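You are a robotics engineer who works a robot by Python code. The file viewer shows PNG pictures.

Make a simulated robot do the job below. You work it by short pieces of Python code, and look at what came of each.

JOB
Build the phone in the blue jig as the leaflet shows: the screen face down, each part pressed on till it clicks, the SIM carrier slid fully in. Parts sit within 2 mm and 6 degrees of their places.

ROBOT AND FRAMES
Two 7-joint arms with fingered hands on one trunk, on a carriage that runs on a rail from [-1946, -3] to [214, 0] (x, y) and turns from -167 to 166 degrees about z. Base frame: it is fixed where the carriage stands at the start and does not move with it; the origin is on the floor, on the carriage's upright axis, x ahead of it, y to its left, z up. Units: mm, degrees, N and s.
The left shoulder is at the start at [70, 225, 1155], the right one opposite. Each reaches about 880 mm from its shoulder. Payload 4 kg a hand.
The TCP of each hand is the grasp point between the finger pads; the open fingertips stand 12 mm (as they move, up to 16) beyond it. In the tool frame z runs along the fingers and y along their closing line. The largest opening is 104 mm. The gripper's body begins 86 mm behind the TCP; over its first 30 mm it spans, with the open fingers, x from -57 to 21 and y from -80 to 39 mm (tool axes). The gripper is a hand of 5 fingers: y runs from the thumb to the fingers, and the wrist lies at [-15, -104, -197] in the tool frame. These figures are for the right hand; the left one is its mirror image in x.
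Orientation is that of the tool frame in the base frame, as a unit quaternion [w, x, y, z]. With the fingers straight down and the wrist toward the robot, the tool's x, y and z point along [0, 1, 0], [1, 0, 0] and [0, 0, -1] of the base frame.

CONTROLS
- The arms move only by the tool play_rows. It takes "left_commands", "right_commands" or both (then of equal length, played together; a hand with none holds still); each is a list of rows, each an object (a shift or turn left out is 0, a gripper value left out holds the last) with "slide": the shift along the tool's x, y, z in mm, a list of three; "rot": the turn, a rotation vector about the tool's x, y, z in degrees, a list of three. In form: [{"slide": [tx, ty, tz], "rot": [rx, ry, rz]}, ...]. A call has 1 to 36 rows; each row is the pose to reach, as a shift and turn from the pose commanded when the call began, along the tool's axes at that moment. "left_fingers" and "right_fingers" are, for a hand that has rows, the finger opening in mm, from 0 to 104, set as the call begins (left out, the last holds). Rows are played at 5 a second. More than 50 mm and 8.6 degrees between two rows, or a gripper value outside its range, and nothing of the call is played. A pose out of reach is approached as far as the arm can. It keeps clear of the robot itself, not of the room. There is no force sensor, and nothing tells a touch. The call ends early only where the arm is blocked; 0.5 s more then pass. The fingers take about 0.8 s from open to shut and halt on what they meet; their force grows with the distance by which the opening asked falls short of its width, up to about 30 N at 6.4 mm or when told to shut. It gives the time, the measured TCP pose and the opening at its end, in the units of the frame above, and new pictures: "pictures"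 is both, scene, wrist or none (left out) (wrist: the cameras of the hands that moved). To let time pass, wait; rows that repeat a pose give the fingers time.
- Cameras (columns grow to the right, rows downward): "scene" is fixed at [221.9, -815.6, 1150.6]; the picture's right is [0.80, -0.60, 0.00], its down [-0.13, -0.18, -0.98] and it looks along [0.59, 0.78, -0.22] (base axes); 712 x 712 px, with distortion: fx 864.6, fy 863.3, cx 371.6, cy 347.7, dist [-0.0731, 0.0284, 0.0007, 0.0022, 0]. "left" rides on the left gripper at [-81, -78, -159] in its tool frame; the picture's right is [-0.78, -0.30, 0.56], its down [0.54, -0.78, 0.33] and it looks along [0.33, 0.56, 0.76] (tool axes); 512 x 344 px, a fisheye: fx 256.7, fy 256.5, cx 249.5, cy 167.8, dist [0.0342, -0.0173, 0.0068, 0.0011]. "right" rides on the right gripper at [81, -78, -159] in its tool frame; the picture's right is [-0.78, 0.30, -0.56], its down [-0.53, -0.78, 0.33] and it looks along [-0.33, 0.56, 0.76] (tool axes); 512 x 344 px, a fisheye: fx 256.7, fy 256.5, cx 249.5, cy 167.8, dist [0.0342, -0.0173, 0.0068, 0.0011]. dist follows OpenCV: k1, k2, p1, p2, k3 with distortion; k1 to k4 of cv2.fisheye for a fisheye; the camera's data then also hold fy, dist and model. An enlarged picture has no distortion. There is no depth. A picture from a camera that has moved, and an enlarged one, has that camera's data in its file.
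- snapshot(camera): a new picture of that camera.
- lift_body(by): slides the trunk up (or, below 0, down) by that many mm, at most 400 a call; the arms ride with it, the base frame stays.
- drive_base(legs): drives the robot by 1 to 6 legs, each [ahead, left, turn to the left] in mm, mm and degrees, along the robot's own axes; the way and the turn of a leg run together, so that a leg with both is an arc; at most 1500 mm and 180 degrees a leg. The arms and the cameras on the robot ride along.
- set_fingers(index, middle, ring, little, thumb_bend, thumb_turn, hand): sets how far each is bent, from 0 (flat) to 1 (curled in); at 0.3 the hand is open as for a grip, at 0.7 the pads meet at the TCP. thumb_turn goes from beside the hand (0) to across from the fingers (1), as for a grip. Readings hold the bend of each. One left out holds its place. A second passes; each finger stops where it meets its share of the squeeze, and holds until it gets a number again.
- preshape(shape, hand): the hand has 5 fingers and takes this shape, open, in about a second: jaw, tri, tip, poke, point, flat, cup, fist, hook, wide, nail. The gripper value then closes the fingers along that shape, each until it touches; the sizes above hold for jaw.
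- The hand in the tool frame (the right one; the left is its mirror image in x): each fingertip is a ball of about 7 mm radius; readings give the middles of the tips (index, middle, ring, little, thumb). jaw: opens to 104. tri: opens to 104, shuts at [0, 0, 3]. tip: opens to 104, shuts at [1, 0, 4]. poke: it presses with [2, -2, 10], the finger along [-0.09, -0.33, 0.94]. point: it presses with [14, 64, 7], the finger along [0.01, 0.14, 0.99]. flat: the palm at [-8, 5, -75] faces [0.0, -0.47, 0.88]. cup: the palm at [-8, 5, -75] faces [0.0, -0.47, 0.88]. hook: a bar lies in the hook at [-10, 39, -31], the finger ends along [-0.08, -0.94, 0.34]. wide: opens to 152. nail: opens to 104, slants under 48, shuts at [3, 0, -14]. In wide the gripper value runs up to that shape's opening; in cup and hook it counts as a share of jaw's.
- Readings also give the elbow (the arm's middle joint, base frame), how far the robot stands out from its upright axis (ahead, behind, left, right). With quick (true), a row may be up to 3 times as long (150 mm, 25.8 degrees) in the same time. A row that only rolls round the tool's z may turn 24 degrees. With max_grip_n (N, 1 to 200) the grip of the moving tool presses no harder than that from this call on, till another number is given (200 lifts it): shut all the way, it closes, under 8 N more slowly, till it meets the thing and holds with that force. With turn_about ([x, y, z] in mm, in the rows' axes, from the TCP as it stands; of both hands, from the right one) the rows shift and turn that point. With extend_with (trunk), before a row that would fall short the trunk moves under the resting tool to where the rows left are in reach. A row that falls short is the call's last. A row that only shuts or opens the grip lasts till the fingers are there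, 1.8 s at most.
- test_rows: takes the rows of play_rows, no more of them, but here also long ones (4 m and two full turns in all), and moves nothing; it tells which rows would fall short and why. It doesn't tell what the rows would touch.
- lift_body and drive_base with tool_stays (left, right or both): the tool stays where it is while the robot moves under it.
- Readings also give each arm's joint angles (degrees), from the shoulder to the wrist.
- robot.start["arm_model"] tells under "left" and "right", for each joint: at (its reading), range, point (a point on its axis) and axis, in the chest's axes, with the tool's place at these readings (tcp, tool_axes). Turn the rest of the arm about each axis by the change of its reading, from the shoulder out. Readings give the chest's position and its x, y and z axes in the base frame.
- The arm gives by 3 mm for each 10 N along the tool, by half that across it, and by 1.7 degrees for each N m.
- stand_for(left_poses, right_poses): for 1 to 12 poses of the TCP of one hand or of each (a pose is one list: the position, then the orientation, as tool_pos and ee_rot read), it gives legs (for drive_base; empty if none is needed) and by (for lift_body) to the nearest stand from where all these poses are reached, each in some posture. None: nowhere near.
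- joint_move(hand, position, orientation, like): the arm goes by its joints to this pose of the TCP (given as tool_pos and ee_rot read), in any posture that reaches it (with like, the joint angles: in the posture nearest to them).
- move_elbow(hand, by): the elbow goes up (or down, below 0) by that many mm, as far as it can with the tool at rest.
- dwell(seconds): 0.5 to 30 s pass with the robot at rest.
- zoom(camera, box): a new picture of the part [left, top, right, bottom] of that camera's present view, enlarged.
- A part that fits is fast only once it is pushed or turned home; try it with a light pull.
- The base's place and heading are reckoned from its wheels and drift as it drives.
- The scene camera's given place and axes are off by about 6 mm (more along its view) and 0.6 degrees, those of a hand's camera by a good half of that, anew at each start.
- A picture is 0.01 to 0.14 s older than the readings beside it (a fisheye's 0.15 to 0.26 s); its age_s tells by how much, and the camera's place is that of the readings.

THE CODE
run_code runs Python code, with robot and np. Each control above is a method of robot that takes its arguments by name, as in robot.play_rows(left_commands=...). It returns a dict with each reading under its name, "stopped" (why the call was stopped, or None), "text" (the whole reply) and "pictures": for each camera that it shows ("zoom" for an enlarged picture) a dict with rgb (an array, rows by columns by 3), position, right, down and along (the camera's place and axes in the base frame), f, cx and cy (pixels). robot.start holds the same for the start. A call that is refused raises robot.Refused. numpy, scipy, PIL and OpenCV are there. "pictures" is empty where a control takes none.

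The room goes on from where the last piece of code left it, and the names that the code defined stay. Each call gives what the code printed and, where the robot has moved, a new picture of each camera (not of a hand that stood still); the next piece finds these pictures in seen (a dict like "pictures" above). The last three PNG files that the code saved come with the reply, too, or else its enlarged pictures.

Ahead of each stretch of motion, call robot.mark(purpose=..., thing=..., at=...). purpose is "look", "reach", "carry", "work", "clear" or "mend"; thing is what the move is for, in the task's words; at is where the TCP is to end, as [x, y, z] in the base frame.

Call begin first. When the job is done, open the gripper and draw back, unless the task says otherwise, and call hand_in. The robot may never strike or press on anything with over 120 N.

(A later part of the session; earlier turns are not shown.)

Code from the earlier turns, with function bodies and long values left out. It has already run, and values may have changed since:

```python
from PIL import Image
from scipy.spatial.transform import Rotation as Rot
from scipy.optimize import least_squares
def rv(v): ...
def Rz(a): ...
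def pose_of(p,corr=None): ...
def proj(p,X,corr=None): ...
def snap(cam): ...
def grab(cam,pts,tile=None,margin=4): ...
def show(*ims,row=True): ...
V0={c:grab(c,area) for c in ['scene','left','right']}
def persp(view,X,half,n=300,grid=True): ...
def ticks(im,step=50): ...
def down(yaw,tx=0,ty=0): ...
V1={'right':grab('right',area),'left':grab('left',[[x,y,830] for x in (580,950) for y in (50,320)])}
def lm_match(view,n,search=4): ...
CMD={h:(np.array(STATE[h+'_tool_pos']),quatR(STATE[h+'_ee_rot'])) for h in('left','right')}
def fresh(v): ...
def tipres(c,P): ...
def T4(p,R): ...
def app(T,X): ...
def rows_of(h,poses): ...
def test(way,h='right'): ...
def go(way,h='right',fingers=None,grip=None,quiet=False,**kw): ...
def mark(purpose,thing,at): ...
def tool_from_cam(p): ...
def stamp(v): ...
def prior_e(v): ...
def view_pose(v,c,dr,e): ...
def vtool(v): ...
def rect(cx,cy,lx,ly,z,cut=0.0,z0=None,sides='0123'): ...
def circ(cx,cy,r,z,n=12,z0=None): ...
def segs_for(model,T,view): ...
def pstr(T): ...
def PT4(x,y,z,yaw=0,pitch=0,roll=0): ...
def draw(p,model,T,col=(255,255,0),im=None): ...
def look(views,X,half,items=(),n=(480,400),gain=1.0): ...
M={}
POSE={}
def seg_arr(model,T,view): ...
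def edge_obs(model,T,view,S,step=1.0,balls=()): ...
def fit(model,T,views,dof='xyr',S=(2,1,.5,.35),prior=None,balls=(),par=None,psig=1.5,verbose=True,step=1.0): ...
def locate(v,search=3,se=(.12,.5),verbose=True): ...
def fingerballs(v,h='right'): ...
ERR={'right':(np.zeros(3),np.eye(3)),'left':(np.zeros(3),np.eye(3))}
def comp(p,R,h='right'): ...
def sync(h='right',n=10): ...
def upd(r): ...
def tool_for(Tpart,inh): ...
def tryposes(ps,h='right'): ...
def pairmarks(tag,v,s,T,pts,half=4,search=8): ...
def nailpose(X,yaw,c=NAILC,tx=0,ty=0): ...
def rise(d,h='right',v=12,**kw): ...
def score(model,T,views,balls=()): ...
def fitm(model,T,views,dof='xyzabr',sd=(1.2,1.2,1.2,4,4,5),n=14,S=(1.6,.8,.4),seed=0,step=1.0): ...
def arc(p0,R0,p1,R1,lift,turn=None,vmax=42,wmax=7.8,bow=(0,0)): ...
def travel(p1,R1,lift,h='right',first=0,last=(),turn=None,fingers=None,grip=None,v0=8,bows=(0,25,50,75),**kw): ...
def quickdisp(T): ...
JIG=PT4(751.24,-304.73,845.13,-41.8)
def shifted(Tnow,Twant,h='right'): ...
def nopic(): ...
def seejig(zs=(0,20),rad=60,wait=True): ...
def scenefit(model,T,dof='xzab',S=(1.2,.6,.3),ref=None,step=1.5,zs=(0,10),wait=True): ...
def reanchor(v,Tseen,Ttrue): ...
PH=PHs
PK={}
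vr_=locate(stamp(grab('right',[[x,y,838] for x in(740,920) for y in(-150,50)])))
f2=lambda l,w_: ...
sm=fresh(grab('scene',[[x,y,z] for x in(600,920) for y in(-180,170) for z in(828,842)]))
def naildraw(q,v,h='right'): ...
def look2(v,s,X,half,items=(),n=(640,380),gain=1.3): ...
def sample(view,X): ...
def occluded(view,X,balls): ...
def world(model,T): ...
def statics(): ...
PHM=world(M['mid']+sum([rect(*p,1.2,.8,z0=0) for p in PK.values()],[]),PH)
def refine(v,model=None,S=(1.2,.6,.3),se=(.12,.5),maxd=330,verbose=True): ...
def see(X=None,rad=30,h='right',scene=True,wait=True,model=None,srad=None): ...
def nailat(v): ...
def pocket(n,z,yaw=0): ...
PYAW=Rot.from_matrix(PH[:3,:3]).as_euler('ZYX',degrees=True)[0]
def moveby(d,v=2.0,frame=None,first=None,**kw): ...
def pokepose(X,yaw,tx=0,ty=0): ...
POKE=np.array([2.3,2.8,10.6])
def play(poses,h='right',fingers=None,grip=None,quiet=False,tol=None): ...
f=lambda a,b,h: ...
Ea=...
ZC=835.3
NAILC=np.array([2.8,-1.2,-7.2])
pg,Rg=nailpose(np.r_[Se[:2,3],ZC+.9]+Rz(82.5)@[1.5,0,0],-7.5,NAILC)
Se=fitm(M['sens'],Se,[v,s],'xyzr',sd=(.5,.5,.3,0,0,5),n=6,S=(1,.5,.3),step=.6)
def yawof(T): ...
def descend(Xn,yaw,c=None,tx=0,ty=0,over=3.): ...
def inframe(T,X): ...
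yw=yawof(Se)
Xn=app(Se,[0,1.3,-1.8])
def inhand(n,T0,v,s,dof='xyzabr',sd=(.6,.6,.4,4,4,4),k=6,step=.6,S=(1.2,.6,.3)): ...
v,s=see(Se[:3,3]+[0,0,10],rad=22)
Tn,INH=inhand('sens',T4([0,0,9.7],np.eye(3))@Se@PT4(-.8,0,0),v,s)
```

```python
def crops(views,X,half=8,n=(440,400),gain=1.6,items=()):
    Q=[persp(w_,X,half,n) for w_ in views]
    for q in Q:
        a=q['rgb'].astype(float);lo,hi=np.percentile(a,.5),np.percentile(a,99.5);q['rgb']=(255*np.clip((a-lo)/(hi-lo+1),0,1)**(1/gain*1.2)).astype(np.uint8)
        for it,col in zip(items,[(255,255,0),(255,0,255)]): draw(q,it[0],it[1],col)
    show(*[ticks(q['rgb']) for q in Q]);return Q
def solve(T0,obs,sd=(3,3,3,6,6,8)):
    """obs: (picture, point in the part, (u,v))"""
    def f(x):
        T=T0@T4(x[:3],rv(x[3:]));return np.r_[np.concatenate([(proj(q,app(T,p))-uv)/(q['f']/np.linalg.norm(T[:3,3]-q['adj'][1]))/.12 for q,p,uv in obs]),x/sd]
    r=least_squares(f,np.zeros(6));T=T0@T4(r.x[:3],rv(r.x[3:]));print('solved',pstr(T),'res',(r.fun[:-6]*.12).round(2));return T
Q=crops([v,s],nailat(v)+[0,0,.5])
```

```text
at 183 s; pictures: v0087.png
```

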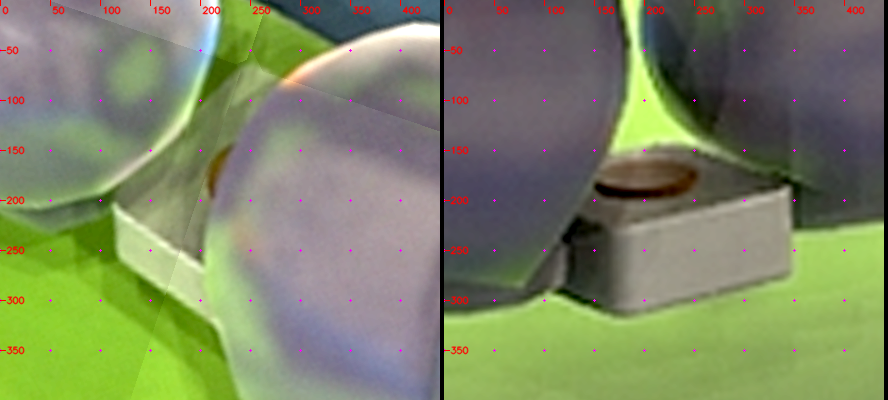

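```python
Tn=solve(T4([0,0,9.7],np.eye(3))@Se,[(Q[0],(4,4,0),(108,197)),(Q[0],(4,4,-3),(110,252)),(Q[0],(4,-4,0),(252,58)),(Q[1],(-4,-4,0),(173,227)),(Q[1],(4,-4,0),(352,186)),(Q[1],(-4,-4,-3),(173,320)),(Q[1],(4,-4,-3),(352,273)),(Q[1],(0,0,.2),(202,175))])
INH=np.linalg.inv(T4(*vtool(v)))@Tn;print('in hand',pstr(INH))
TG=pocket('sens',3.1,90);pt,Rt=tool_for(TG,INH);print(pstr(T4(pt,Rt@down(0).T)))
```

```text
solved p [799.01 -113.25 847.68] yaw -4.2 pitch -0.2 roll -0.2 res [ 0.05  0.08  0.03 -0.2  -0.05  0.17 -0.    0.19  0.05  0.16  0.01 -0.33  0.06 -0.15 -0.08  0.09]
in hand p [1.88 -2.60 -8.87] yaw 86.3 pitch -0.2 roll 179.8
p [803.21 -361.28 842.50] yaw 44.3 pitch -0.2 roll 0.2
at 183 s; pictures: none, as the robot has not moved
```

```python
ERR['right']=(np.array([-.3,-1.1,-.5]),np.eye(3))
travel(*comp(pt+[0,0,16],Rt),885,last=[comp(pt+[0,0,8],Rt)+(4,)],vmax=32)
v,s=see(TG[:3,3]+[0,0,8],rad=22)
Tn=T4(*vtool(v))@INH;print('off',pstr(np.linalg.inv(TG)@Tn))
Q=crops([v,s],Tn[:3,3],half=12,n=(520,420),items=[(M['sens'],Tn),(M['sens'],TG)])
```

```text
t 185.4 right at [ 803.9 -359.9  851.2] err [0.39 0.28 0.2 ] rot err [-0.11  0.14 -0.24] w 1.5 tips [4.0, 6.8, -13.0] [2.0, -12.4, -15.4]
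edges 994 in 707 marks 14 e [-0.07 -0.03 -0.04 -0.65 -0.71 -0.89]
tool [ 802.98 -360.84  849.76] err [-0.53 -0.67 -1.23] rot [-0.17  0.08 -0.34] w 1.5 [[4.0, 6.8, -13.0], [2.6, -11.7, -14.2]]
off p [0.21 0.48 7.27] yaw -0.3 pitch 0.2 roll -0.1
at 186 s; pictures: scene, right, v0088.png
```

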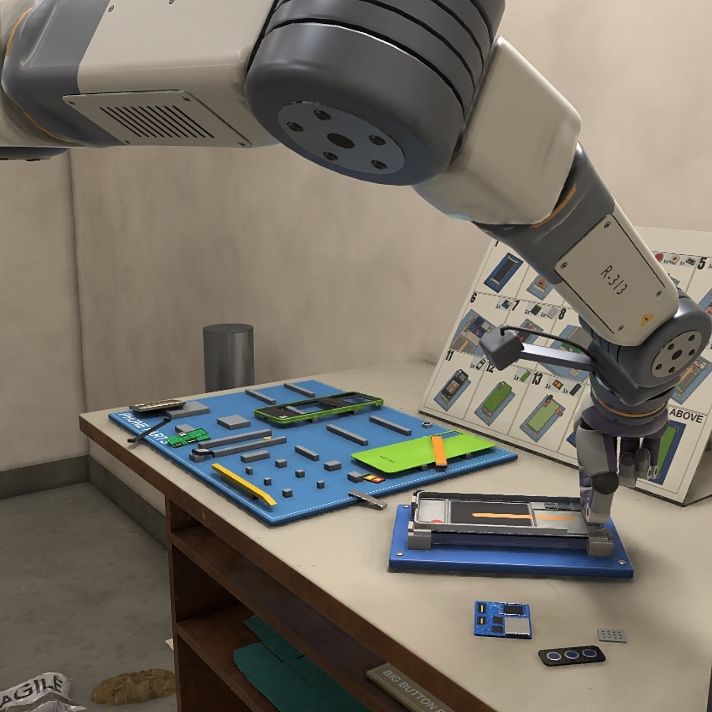

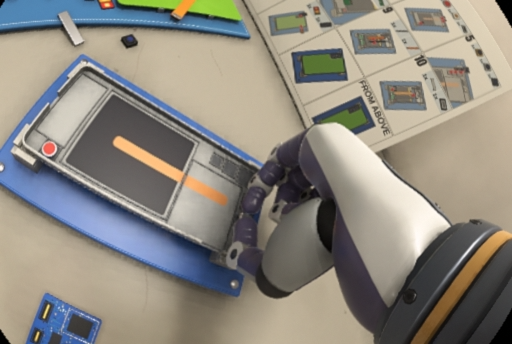

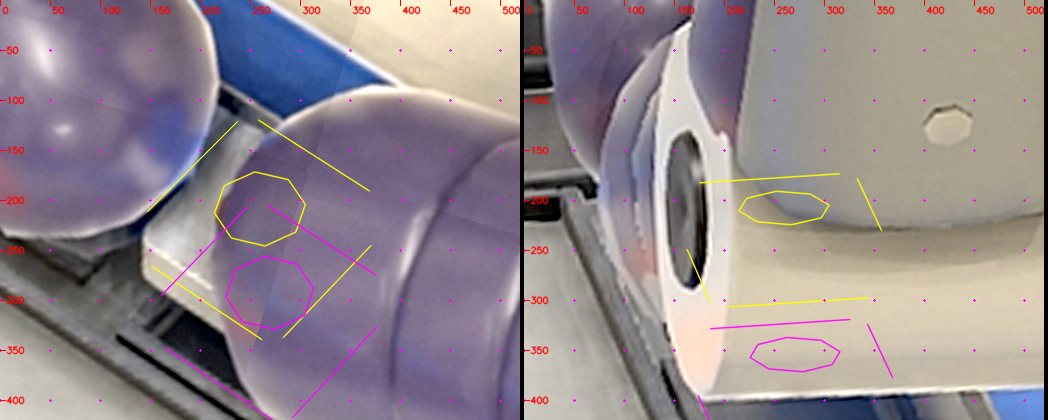

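```python
def toolcrop(v,c=(2.5,-2,-7.5),half=8,n=(440,400),items=()):
    p,R=vtool(v);Rc,t=pose_of(v['raw']);X=p+R@np.array(c);a=X-t;d=np.linalg.norm(a);a/=d;r=np.cross(a,-R[:,2]);r/=np.linalg.norm(r);dn=np.cross(a,r);f=n[0]/2/half*d
    u,w_=np.meshgrid(np.arange(n[0])-(n[0]-1)/2,np.arange(n[1])-(n[1]-1)/2);im=sample(v,t+d*(a+u[...,None]/f*r+w_[...,None]/f*dn)).astype(float)
    lo,hi=np.percentile(im,.5),np.percentile(im,99.5)
    q={'rgb':(255*np.clip((im-lo)/(hi-lo+1),0,1)**.8).astype(np.uint8),'adj':(np.array([r,dn,a]).T,t),'right':r,'down':dn,'along':a,'position':t,'f':f,'cx':(n[0]-1)/2,'cy':(n[1]-1)/2,'cam':v['cam'],'view':v,'R0':Rc}
    for it,col in zip(items,[(255,255,0),(255,0,255)]): draw(q,it[0],it[1],col)
    return q
v_old=Q[0]['view'];
```

```text
at 186 s; pictures: none, as the robot has not moved
```

```python
old=np.array(Image.open('v0087.png'))[:,:440]
qn=toolcrop(v,c=NAILC+[0,0,-.5]);show(old,ticks(qn['rgb']))
Tt=T4(*vtool(v));print([proj(qn,app(Tt@INH,p_)).round(0).tolist() for p_ in[(4,4,0),(4,4,-3),(4,-4,0)]])
print('per mm',[(proj(qn,app(Tt,INH[:3,3]+d))-proj(qn,app(Tt,INH[:3,3]))).round(1).tolist() for d in np.eye(3)])
```

```text
[[109.0, 200.0], [111.0, 247.0], [249.0, 62.0]]
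per mm [[-18.8, 16.5], [-20.3, -15.4], [-0.2, 16.0]]
at 186 s; pictures: v0089.png
```

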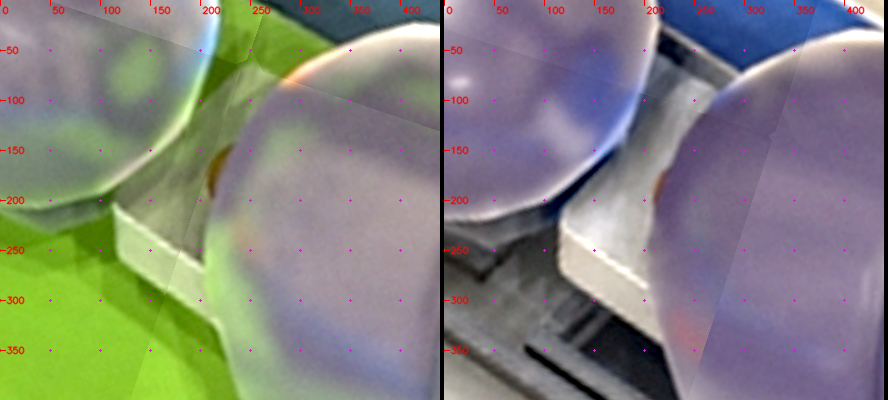

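```python
INH=T4([.35,-.35,.6],np.eye(3))@INH@PT4(0,0,0,1.0);Tn=T4(*vtool(v))@INH;print('off',pstr(np.linalg.inv(TG)@Tn))
go([shifted(Tn,TG@PT4(0,0,5))+(2,),shifted(Tn,TG@PT4(0,0,3.3))+(1.7,)],quiet=True)
v,s=see(TG[:3,3]+[0,0,3],rad=20,scene=False);Tn=T4(*vtool(v))@INH;print('off',pstr(np.linalg.inv(TG)@Tn))
q2=toolcrop(v,c=NAILC+[0,0,-.5],items=[(M['sens'],Tn),(rect(*PK['sens'],1.2)+rect(*PK['sens'][:2],8.8,8.8,1.2),PH)]);show(ticks(qn['rgb']),ticks(q2['rgb']))
```

```text
off p [-0.11 0.86 6.67] yaw 0.7 pitch 0.2 roll -0.1
edges 985 in 703 marks 20 e [-0.01 -0.01 -0.04 -1.57 -0.67 -0.7 ]
tool [ 804.08 -361.41  847.17] err [-0.17 -0.72 -0.46] rot [ 0.06 -0.13 -0.2 ] w 1.5 [[4.0, 6.8, -13.0], [2.6, -11.7, -14.2]]
off p [0.14 -0.32 4.06] yaw 0.1 pitch -0.3 roll -0.0
at 187 s; pictures: scene, v0090.png
```

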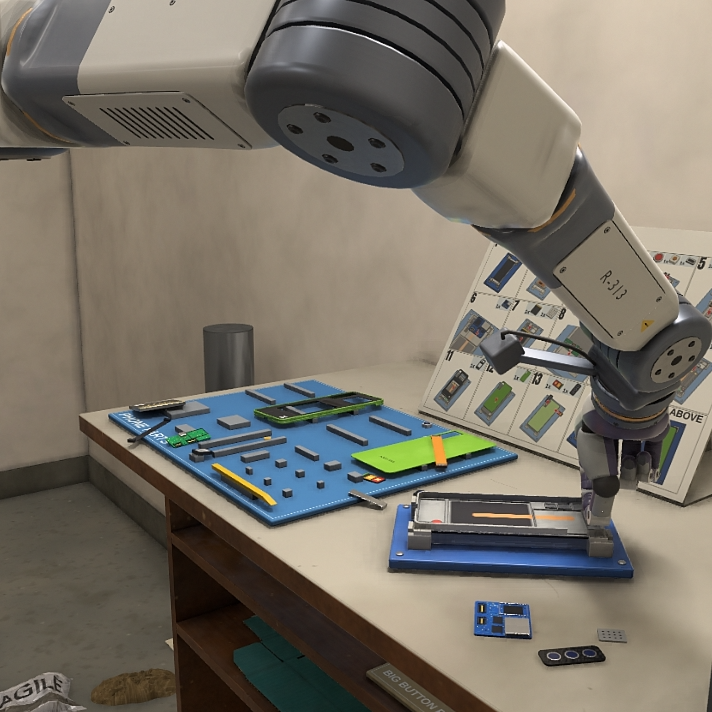

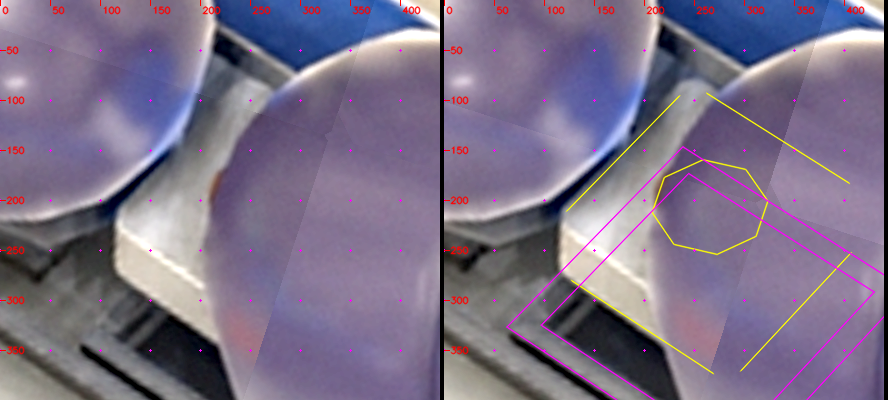

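```python
moveby([-.3,-.1,-.9]);play([CMD['right']],quiet=True)
mark('clear','sensor',CMD['right'][0]+[0,0,30])
play([CMD['right']],fingers=7,quiet=True)
Xp=TG[:3,3];pp,Rp=pokepose(Xp,PYAW+90)
go([(CMD['right'][0]+[0,0,10],None,5),comp(pp+[0,0,19],Rp)+(12,)],quiet=True)
v,s=see(TG[:3,3]+[0,0,1],rad=20)
Tn=fitm(M['sens'],TG@PT4(0,0,1.2),[v,s],'xyzabr',sd=(.8,.8,.6,2,2,8),n=10,S=(1.,.5,.3),step=.6);print('off',pstr(np.linalg.inv(TG)@Tn))
Q=crops([v,s],TG[:3,3],half=12,n=(520,380),items=[(M['sens'],Tn)])
```

```text
edges 1076 in 713 marks 23 e [ 0.03 -0.11 -0.04  0.29 -0.47 -1.07]
tool [ 799.1  -365.09  880.12] err [-0.96 -0.4  -1.31] rot [-0.02 -0.15 -0.2 ] w 8.1 [[3.0, 10.9, -12.8], [2.8, -11.8, -14.4]]
scores [53, 53, 53, 53, 53]
fit p [799.71 -361.86 853.04] yaw 49.9 pitch -1.1 roll -0.0 pts [60, 60] in [50, 54] med 0.04 
off p [-0.27 0.21 1.67] yaw 1.8 pitch -1.1 roll -0.0
at 191 s; pictures: scene, right, v0091.png
```

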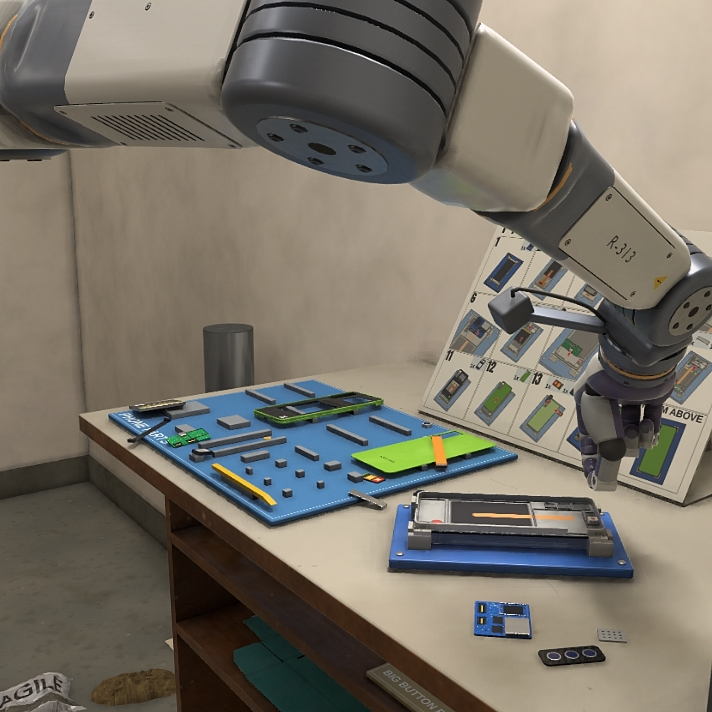

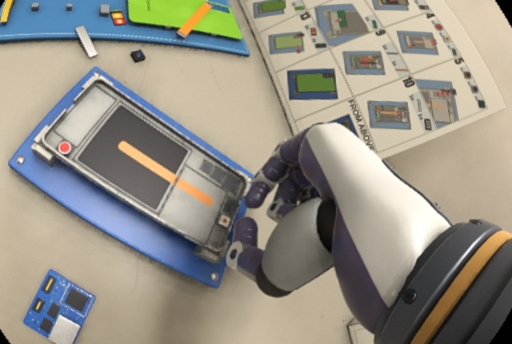

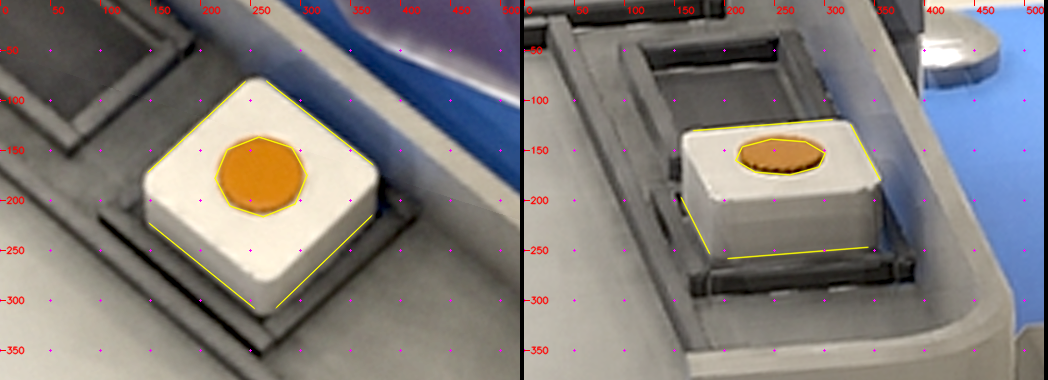

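```python
M['sens']=rect(0,0,8,8,0,.7,z0=-3.4)+circ(0,0,2.0,.1,8);TG=pocket('sens',3.4,90)
Xp=app(PH,[73.9,-10,3.4]);pp,Rp=pokepose(Xp,PYAW+90)
mark('work','sensor, press till it clicks',pp)
upd(robot.preshape(shape='poke',hand='right'))
ERR['right']=(np.array([-.5,-.5,-.8]),np.eye(3))
go([comp(pp+[0,0,4],Rp)+(7,),comp(pp-[0,0,6],Rp)+(2.,)],quiet=True)
v,s=see(Xp,rad=18);p,R=vtool(v);print('poke at',inframe(PH,p+R@POKE))
a=[draw(persp(w_,TG[:3,3],11,(340,300)),M['sens'],TG) for w_ in(v,s)]
rise(24,v=12)
v,s=see(Xp,rad=18)
Tn=fitm(M['sens'],TG@PT4(0,0,.6),[v,s],'xyzr',sd=(.3,.3,.7,2,2,2),n=6,S=(1.,.5,.3),step=.6);print('off',pstr(np.linalg.inv(TG)@Tn))
show(*a,*[draw(persp(w_,TG[:3,3],11,(340,300)),M['sens'],TG) for w_ in(v,s)])
```

```text
edges 1014 in 661 marks 23 e [-0.05 -0.03 -0.01 -0.78 -0.74 -0.83]
tool [ 799.75 -363.66  861.62] err [-0.1   0.8   4.55] rot [-0.06 -0.39 -0.11] w 0.0 [[1.7, -1.4, 2.7], [6.6, -3.4, -41.4]]
poke at [73.39 -8.72  2.75]
edges 1057 in 672 marks 25 e [ 0.02 -0.07 -0.06 -1.25 -1.69 -0.38]
tool [ 798.28 -364.91  879.92] err [-1.58 -0.45 -1.15] rot [-0.11 -0.03 -0.05] w 0.0 [[1.7, -1.4, 2.7], [6.6, -3.4, -41.4]]
scores [40, 39, 39, 39, 38]
fit p [800.30 -362.15 851.88] yaw 47.1 pitch 0.0 roll 0.0 pts [45, 60] in [34, 44] med 0.08 
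off p [-0.09 -0.42 0.21] yaw -0.9 pitch 0.0 roll 0.0
at 197 s; pictures: scene, right, v0092.png
```

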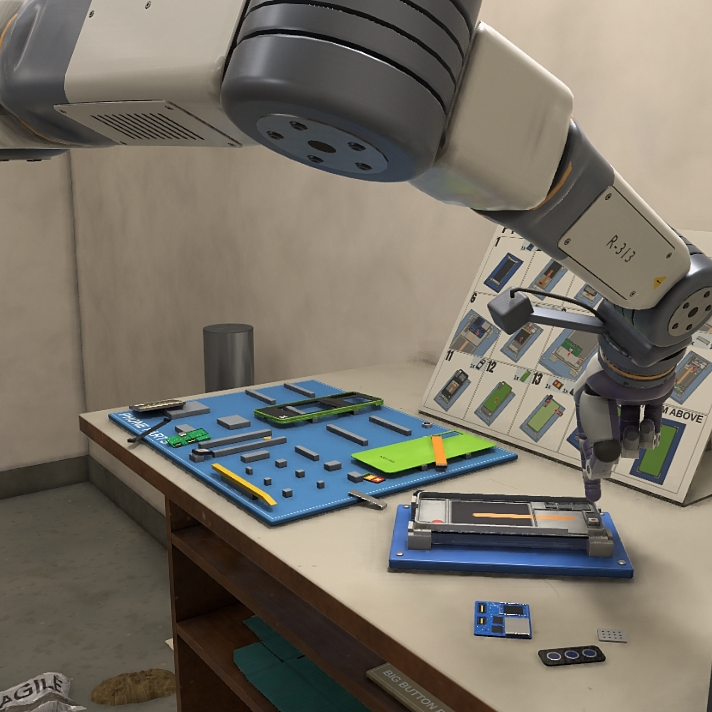

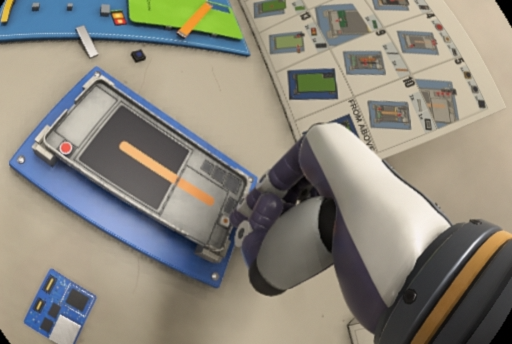

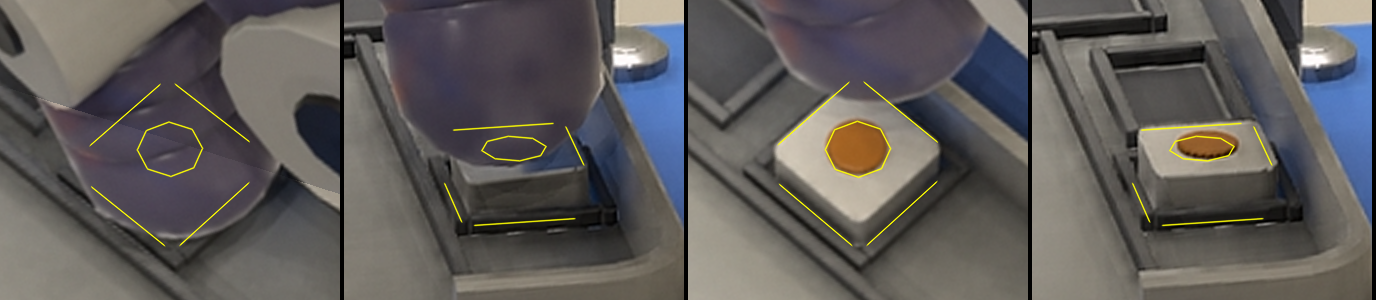

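```python
POSE['sens']=Tn
POKE=np.array([1.8,.8,10.3])
TG=pocket('motor',2.95);Xp=TG[:3,3];pp,Rp=pokepose(app(PH,[-61.9,-29.0,2.95]),PYAW+90)
mark('work','vibration motor, press till it clicks',pp)
ERR['right']=(np.array([-.8,-.6,-.8]),np.eye(3))
go([comp(pp+[0,0,14],Rp)+(30,),comp(pp+[0,0,5],Rp)+(4.5,)],quiet=True)
v,s=see(Xp+[0,0,3],rad=18);p,R=vtool(v);print('poke at',inframe(PH,p+R@POKE))
Mn=fitm(M['motor'],TG@PT4(0,0,1.2),[v,s],'xyz',sd=(.4,.4,.3,0,0,0),n=4,S=(.8,.4,.3),step=.7);print('off',pstr(np.linalg.inv(TG)@Mn))
Q=crops([v,s],Xp+[0,0,3],half=12,n=(480,380),items=[(M['motor'],Mn)])
```

```text
edges 269 in 141 marks 30 e [ 0.02 -0.04  0.04 -1.16 -0.48 -0.31]
tool [ 686.96 -286.55  865.97] err [-0.46 -0.66 -1.35] rot [-0.09 -0.01  0.04] w 0.0 [[1.7, -1.4, 2.7], [6.6, -3.4, -41.4]]
poke at [-61.6  -28.83   7.4 ]
scores [24, 24, 23, 23]
fit p [686.46 -284.78 852.01] yaw -41.9 pitch 0.0 roll 0.0 pts [19, 33] in [7, 18] med 0.14 
off p [0.58 0.42 0.79] yaw 0.0 pitch 0.0 roll 0.0
at 199 s; pictures: scene, right, v0093.png
```

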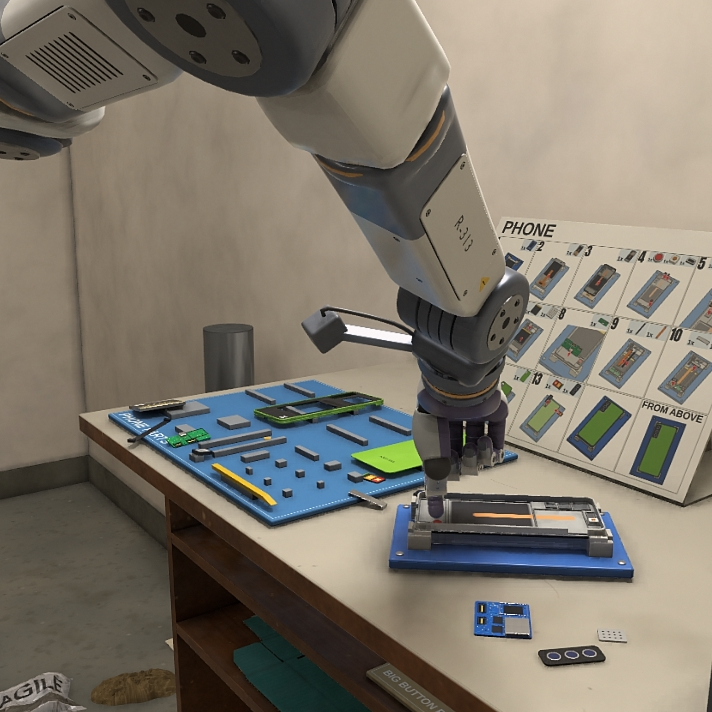

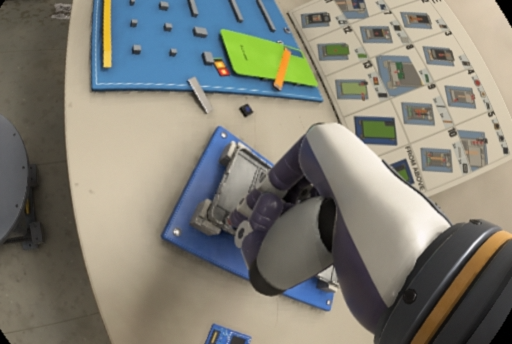

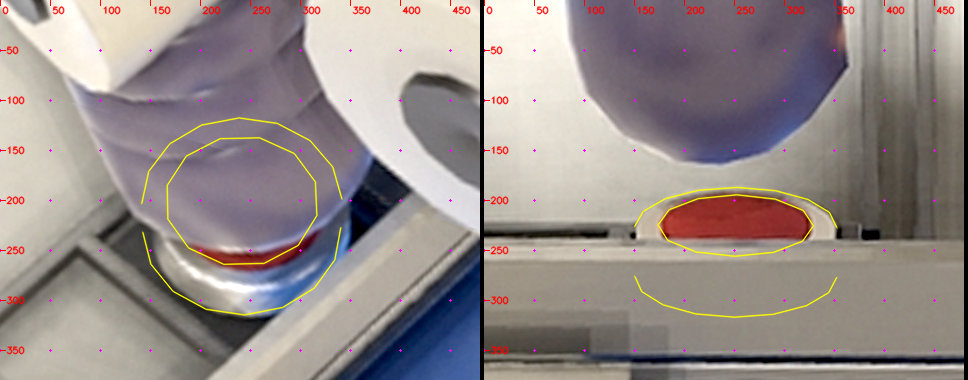

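```python
PHLOC=M['mid']+sum([rect(*p,1.2,.8,z0=0) for p in PK.values()],[])
PH0=PH.copy()
def scenejig(zs=(0,10)): return fresh(grab('scene',[app(JIG,[a,b,c]) for a in(-96,96) for b in(-54,42) for c in(-12,)+tuple(zs)]))
def updphone(s=None,v=None,verbose=True):
    global PH,PHM,PYAW
    s=s or scenejig()
    Pn=fit(PHLOC,PH,[s],'xyr',S=(.9,.5,.3),step=1,verbose=False)
    if verbose: print('phone moved',pstr(np.linalg.inv(PH)@Pn),'| from first',pstr(np.linalg.inv(PH0)@Pn))
    PH=Pn;PHM=world(PHLOC,PH);PYAW=yawof(PH);return s
sj=updphone()
for n in('s1','s2','s3'):
    a=lm_match(sj,n);b=lm_match(V0['scene'],n);print(n,None if a is None else (PH[:3,:3].T@(a[0]-b[0]),round(float(a[1]),2)))
nopic()
```

```text
phone moved p [0.41 0.25 0.00] yaw 0.2 pitch 0.0 roll 0.0 | from first p [0.41 0.25 0.00] yaw 0.2 pitch 0.0 roll 0.0
s1 (array([-0.07,  0.1 ,  0.  ]), 0.79)
s2 (array([-0.48,  0.13,  0.  ]), 0.73)
s3 (array([-0.01,  0.1 ,  0.  ]), 0.86)
at 199 s; pictures: blank.png
```

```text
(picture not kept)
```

```python
POKE=np.array([2.7,.8,10.3]);TG=pocket('motor',2.95);Xp=TG[:3,3];pp,Rp=pokepose(Xp,PYAW+90)
ERR['right']=(np.array([-.5,-.3,-1.]),np.eye(3))
go([comp(pp+[0,0,2.5],Rp)+(2.5,),comp(pp-[0,0,7],Rp)+(1.6,)],quiet=True)
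v,s=see(Xp,rad=18);p,R=vtool(v);print('poke at',inframe(PH,p+R@POKE))
a=[draw(persp(w_,TG[:3,3]+[0,0,1],10,(340,300)),M['motor'],TG) for w_ in(v,s)]
rise(30,v=12)
upd(robot.dwell(seconds=.5));s=updphone();TG=pocket('motor',2.95)
v,_=see(Xp,rad=18,wait=False,scene=False)
Mn=fitm(M['motor'],TG@PT4(0,0,.6),[v,s],'xyz',sd=(.3,.3,.7,0,0,0),n=6,S=(.8,.4,.3),step=.7);print('off',pstr(np.linalg.inv(TG)@Mn))
show(*a,*[draw(persp(w_,TG[:3,3]+[0,0,1],10,(340,300)),M['motor'],TG) for w_ in(v,s)])
```

```text
edges 259 in 167 marks 27 e [-0.09  0.01  0.06 -0.48 -1.34  0.03]
tool [ 689.25 -286.72  860.64] err [1.11 0.37 5.12] rot [ 0.1  -0.32 -0.18] w 0.0 [[3.6, -2.4, 1.9], [6.6, -3.4, -41.4]]
poke at [-61.16 -27.42   2.07]
phone moved p [-0.15 0.22 0.00] yaw -0.2 pitch 0.0 roll 0.0 | from first p [0.26 0.47 0.00] yaw 0.0 pitch 0.0 roll 0.0
edges 345 in 255 marks 30 e [-0.04  0.03 -0.   -0.45 -1.17  0.31]
tool [ 687.27 -287.43  884.22] err [-0.87 -0.34 -1.3 ] rot [-0.1   0.02 -0.14] w 0.0 [[1.9, 1.2, 3.2], [6.6, -3.4, -41.4]]
scores [47, 47, 47, 46, 46]
fit p [686.19 -284.88 852.20] yaw -41.9 pitch 0.0 roll 0.0 pts [51, 30] in [44, 16] med 0.05 
off p [0.18 -0.30 0.98] yaw -0.0 pitch 0.0 roll 0.0
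at 204 s; pictures: scene, right, v0094.png
```

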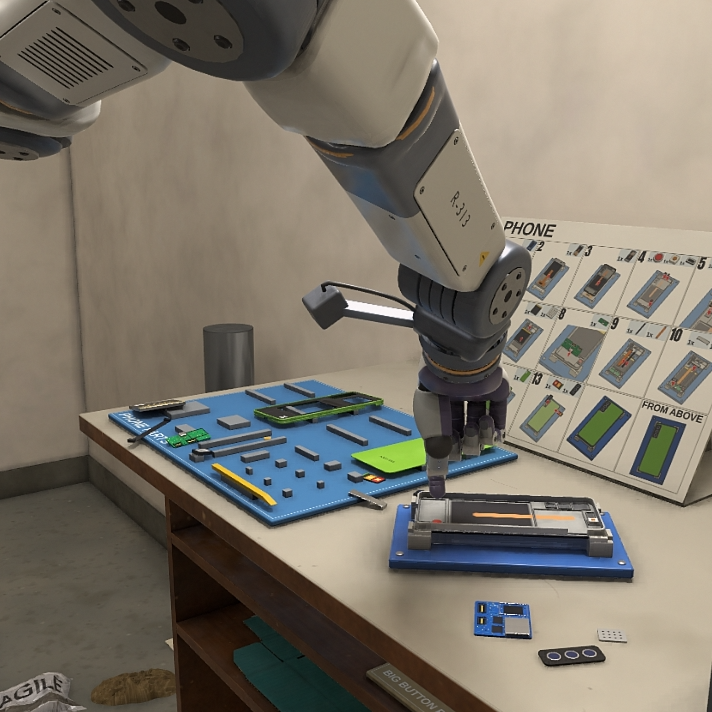

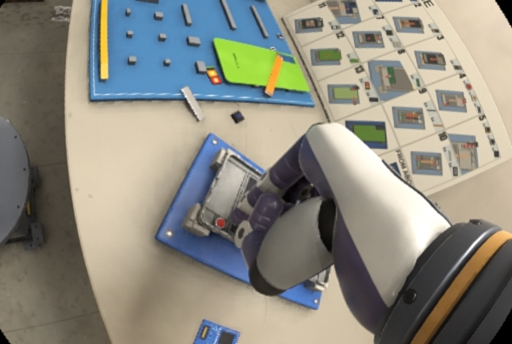

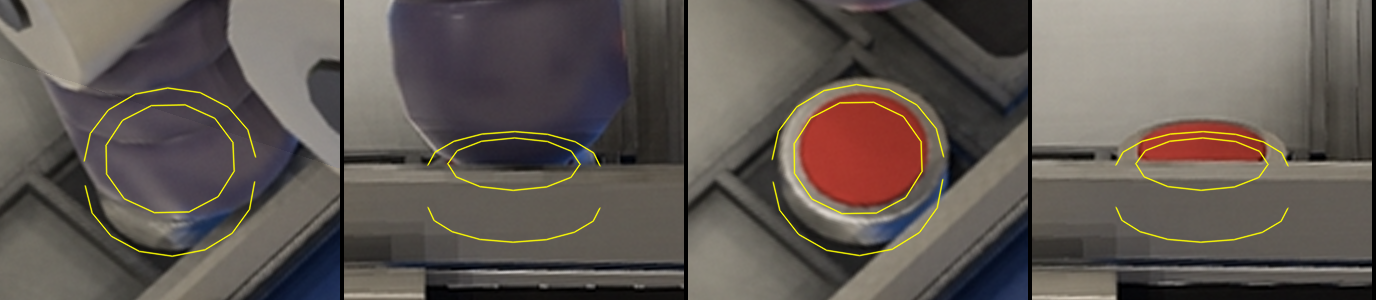

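```python
Mo=Mn;yw=PYAW+188;NC=np.array([2.8,-1.2,-7.2])
Xn=app(PH,[*(inframe(PH,Mo[:3,3])[:2]+[0,.6]),2.6]);pg,Rg=nailpose(Xn,yw,NC,tx=-5)
mark('mend','vibration motor, lift clear and seat anew',pg)
upd(robot.preshape(shape='nail',hand='right'))
ERR['right']=(np.array([.3,-.6,-.8]),np.eye(3))
travel(*comp(pg+[0,0,16],Rg),880,fingers=13,last=[comp(pg+[0,0,7],Rg)+(4.5,)],turn=98)
v,s=see(Mo[:3,3]+[0,0,4],rad=25,srad=32);print('nails',inframe(PH,vtool(v)[0]+vtool(v)[1]@NC),'want',inframe(PH,Xn))
look2(v,s,Mo[:3,3]+[0,0,5],36,[(M['motor'],Mo)],n=(680,380))
```

```text
t 208.6 right at [ 687.  -280.1  852.2] err [0.66 0.39 0.6 ] rot err [ 0.12  0.13 -0.06] w 13.3 tips [2.8, 14.2, -13.8] [2.7, -14.0, -15.2]
edges 447 in 352 marks 2 e [ 0.05  0.04 -0.   -0.55  0.53 -0.7 ]
tool [ 687.38 -279.8   850.73] err [ 1.04  0.7  -0.87] rot [ 0.17  0.15 -0.05] w 13.3 [[2.8, 14.2, -13.8], [2.7, -14.0, -15.2]]
nails [-62.06 -27.29   9.52] want [-61.77 -28.75   2.6 ]
at 209 s; pictures: scene, right, v0095.png
```

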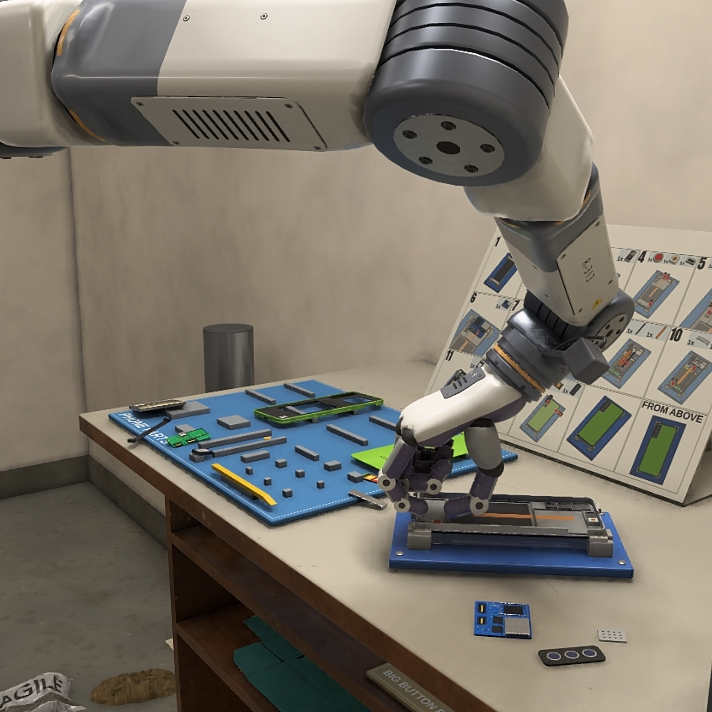

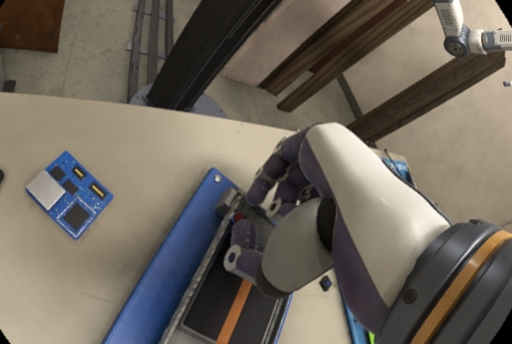

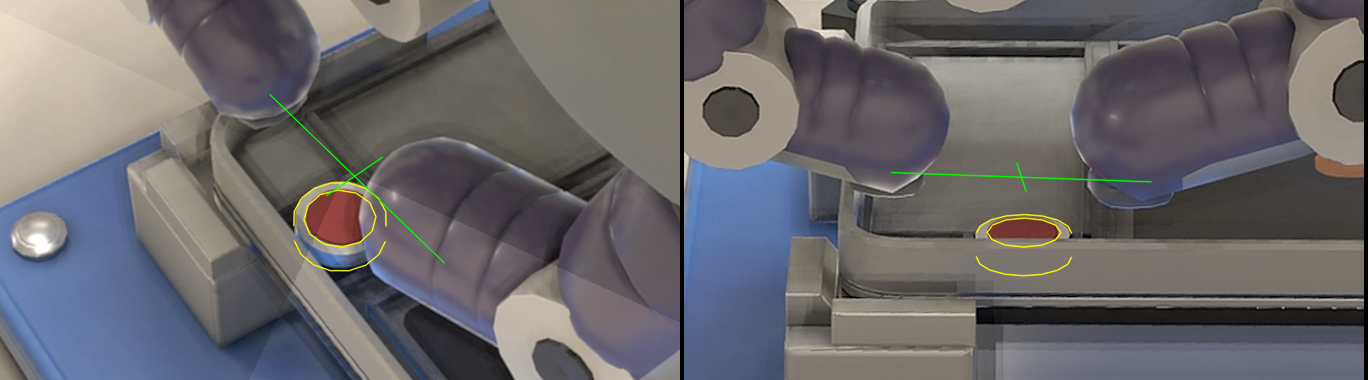

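```python
moveby([.3,-1.3,-6.3],v=2,first=-2.5)
v,s=see(Mo[:3,3]+[0,0,2],rad=22,srad=25);print('nails',inframe(PH,vtool(v)[0]+vtool(v)[1]@NC),'want',inframe(PH,Xn))
look2(v,s,Mo[:3,3]+[0,0,2],22,[(M['motor'],Mo)],n=(600,340))
```

```text
edges 417 in 331 marks 2 e [ 0.05  0.01 -0.   -0.27  0.8  -0.57]
tool [ 686.04 -281.02  845.41] err [0.35 0.64 0.11] rot [ 0.15  0.16 -0.04] w 13.3 [[3.8, 12.6, -14.1], [2.7, -14.0, -15.2]]
nails [-62.24 -29.09   4.2 ] want [-61.77 -28.75   2.6 ]
at 211 s; pictures: scene, right, v0096.png
```

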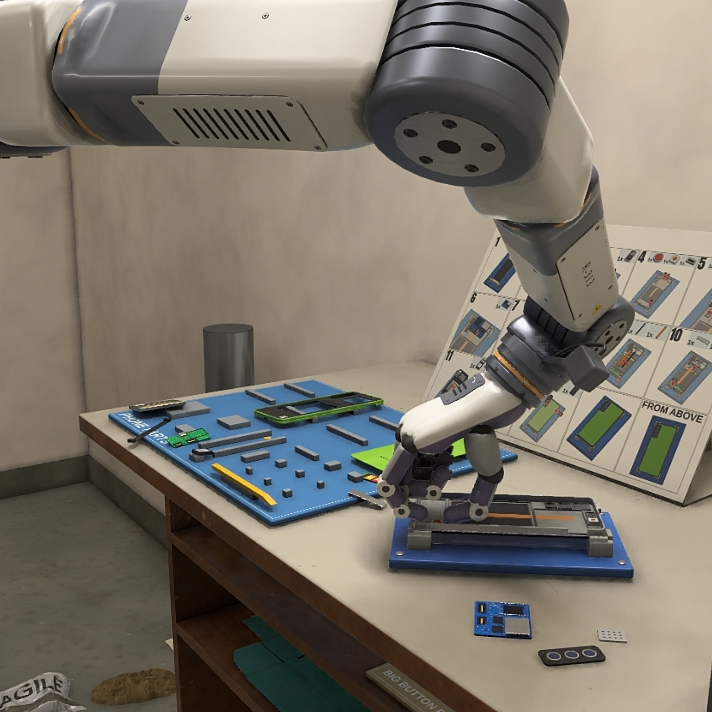

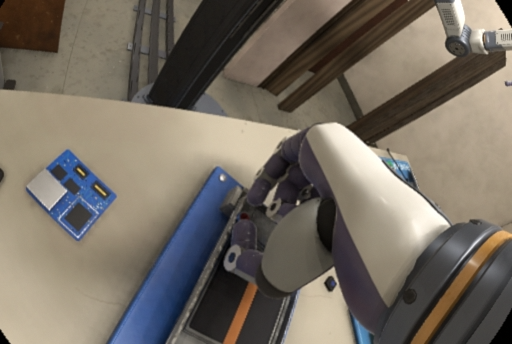

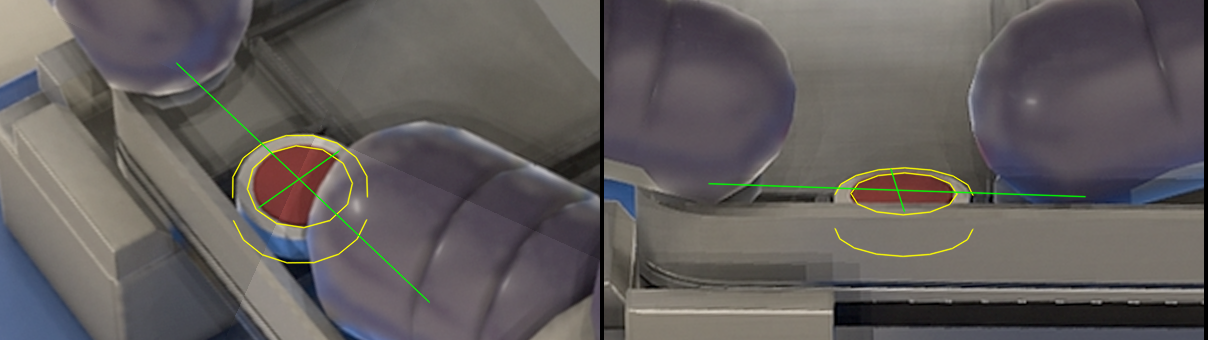

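```python
import inspect
v,s=see(Mo[:3,3],20,wait=False)
print(inframe(PH,nailat(v)) if False else np.linalg.inv(PH)@np.r_[nailat(v),1])
look2(v,s,Mo[:3,3],16,[(M['motor'],Mo)])
print(M['motor'][:2],M['ear'],M['sens'])
Image.fromarray(snap('scene')['rgb']).save('sc.png')
Image.fromarray(snap('right')['rgb']).save('rt.png')
```

```text
edges 417 in 325 marks 2 e [ 0.04  0.01  0.01 -0.3   0.77 -0.53]
tool [ 686.01 -281.04  845.45] err [0.31 0.62 0.15] rot [ 0.15  0.16 -0.03] w 13.3 [[3.8, 12.6, -14.1], [2.7, -14.0, -15.2]]
[-62.25 -29.13   4.24   1.  ]
[(array([5.07, 0.  , 0.  ]), array([4.68, 1.94, 0.  ]), -2.7), (array([4.68, 1.94, 0.  ]), array([3.58, 3.58, 0.  ]), -2.7)] [(array([ 6. , -1.8,  0. ]), array([6. , 1.8, 0. ]), -2.5), (array([4.8, 3. , 0. ]), array([-4.8,  3. ,  0. ]), -2.5), (array([-6. ,  1.8,  0. ]), array([-6. , -1.8,  0. ]), -2.5), (array([-4.8, -3. ,  0. ]), array([ 4.8, -3. ,  0. ]), -2.5), (array([3.4 , 1.45, 0.  ]), array([-3.4 ,  1.45,  0.  ]), None), (array([-3.4 , -1.45,  0.  ]), array([ 3.4 , -1.45,  0.  ]), None)] [(array([ 4. , -3.3,  0. ]), array([4. , 3.3, 0. ]), -3.4), (array([3.3, 4. , 0. ]), array([-3.3,  4. ,  0. ]), -3.4), (array([-4. ,  3.3,  0. ]), array([-4. , -3.3,  0. ]), -3.4), (array([-3.3, -4. ,  0. ]), array([ 3.3, -4. ,  0. ]), -3.4), (array([2.11, 0.  , 0.1 ]), array([1.49, 1.49, 0.1 ]), None), (array([1.49, 1.49, 0.1 ]), array([0.  , 2.11, 0.1 ]), None), (array([0.  , 2.11, 0.1 ]), array([-1.49,  1.49,  0.1 ]), None), (array([-1.49,  1.49,  0.1 ]), array([-2.11,  0.  ,  0.1 ]), None), (array([-2.11,  0.  ,  0.1 ]), array([-1.49, -1.49,  0.1 ]), None), (array([-1.49, -1.49,  0.1 ]), array([-0.  , -2.11,  0.1 ]), None), (array([-0.  , -2.11,  0.1 ]), array([ 1.49, -1.49,  0.1 ]), None), (array([ 1.49, -1.49,  0.1 ]), array([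 2.11, -0.  ,  0.1 ]), None)]
at 211 s; pictures: v0097.png, sc.png, rt.png
```

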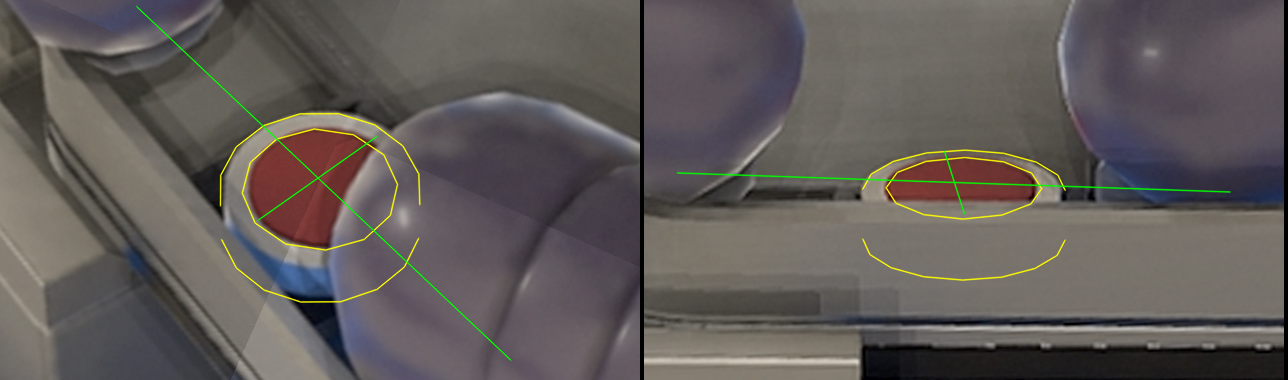

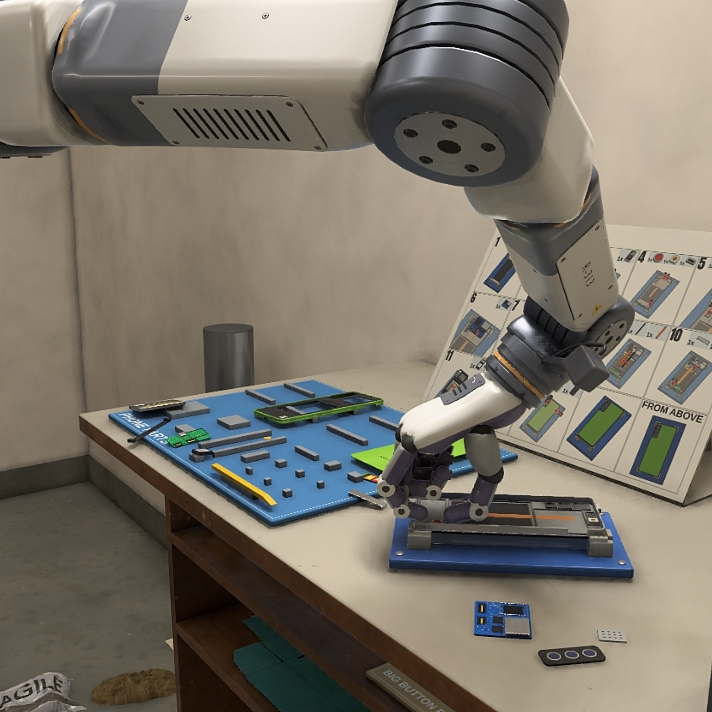

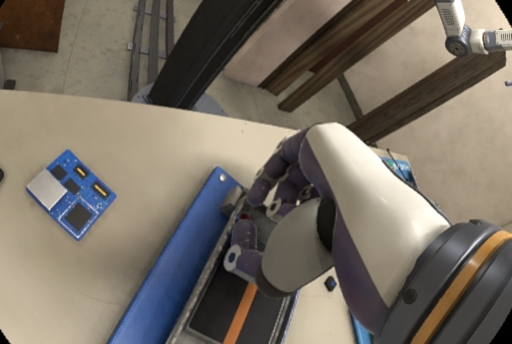

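```python
mark('mend','motor',CMD['right'][0]+[0,0,-1.3])
moveby([0.3,0,-1.3],v=0.5,fingers=7.5,grip=3)
v,s=see(Mo[:3,3],20)
print(np.linalg.inv(PH)@np.r_[nailat(v),1])
look2(v,s,Mo[:3,3],14,[(M['motor'],Mo)])
```

```text
edges 401 in 325 marks 2 e [-0.03  0.07  0.02 -1.08  1.09 -1.01]
tool [ 684.99 -280.26  845.24] err [-0.93  1.6   1.24] rot [ 0.21  0.25 -0.01] w 10.9 [[2.4, 11.6, -14.8], [4.0, -11.4, -16.2]]
[-63.51 -29.23   4.03   1.  ]
at 212 s; pictures: scene, v0098.png
```

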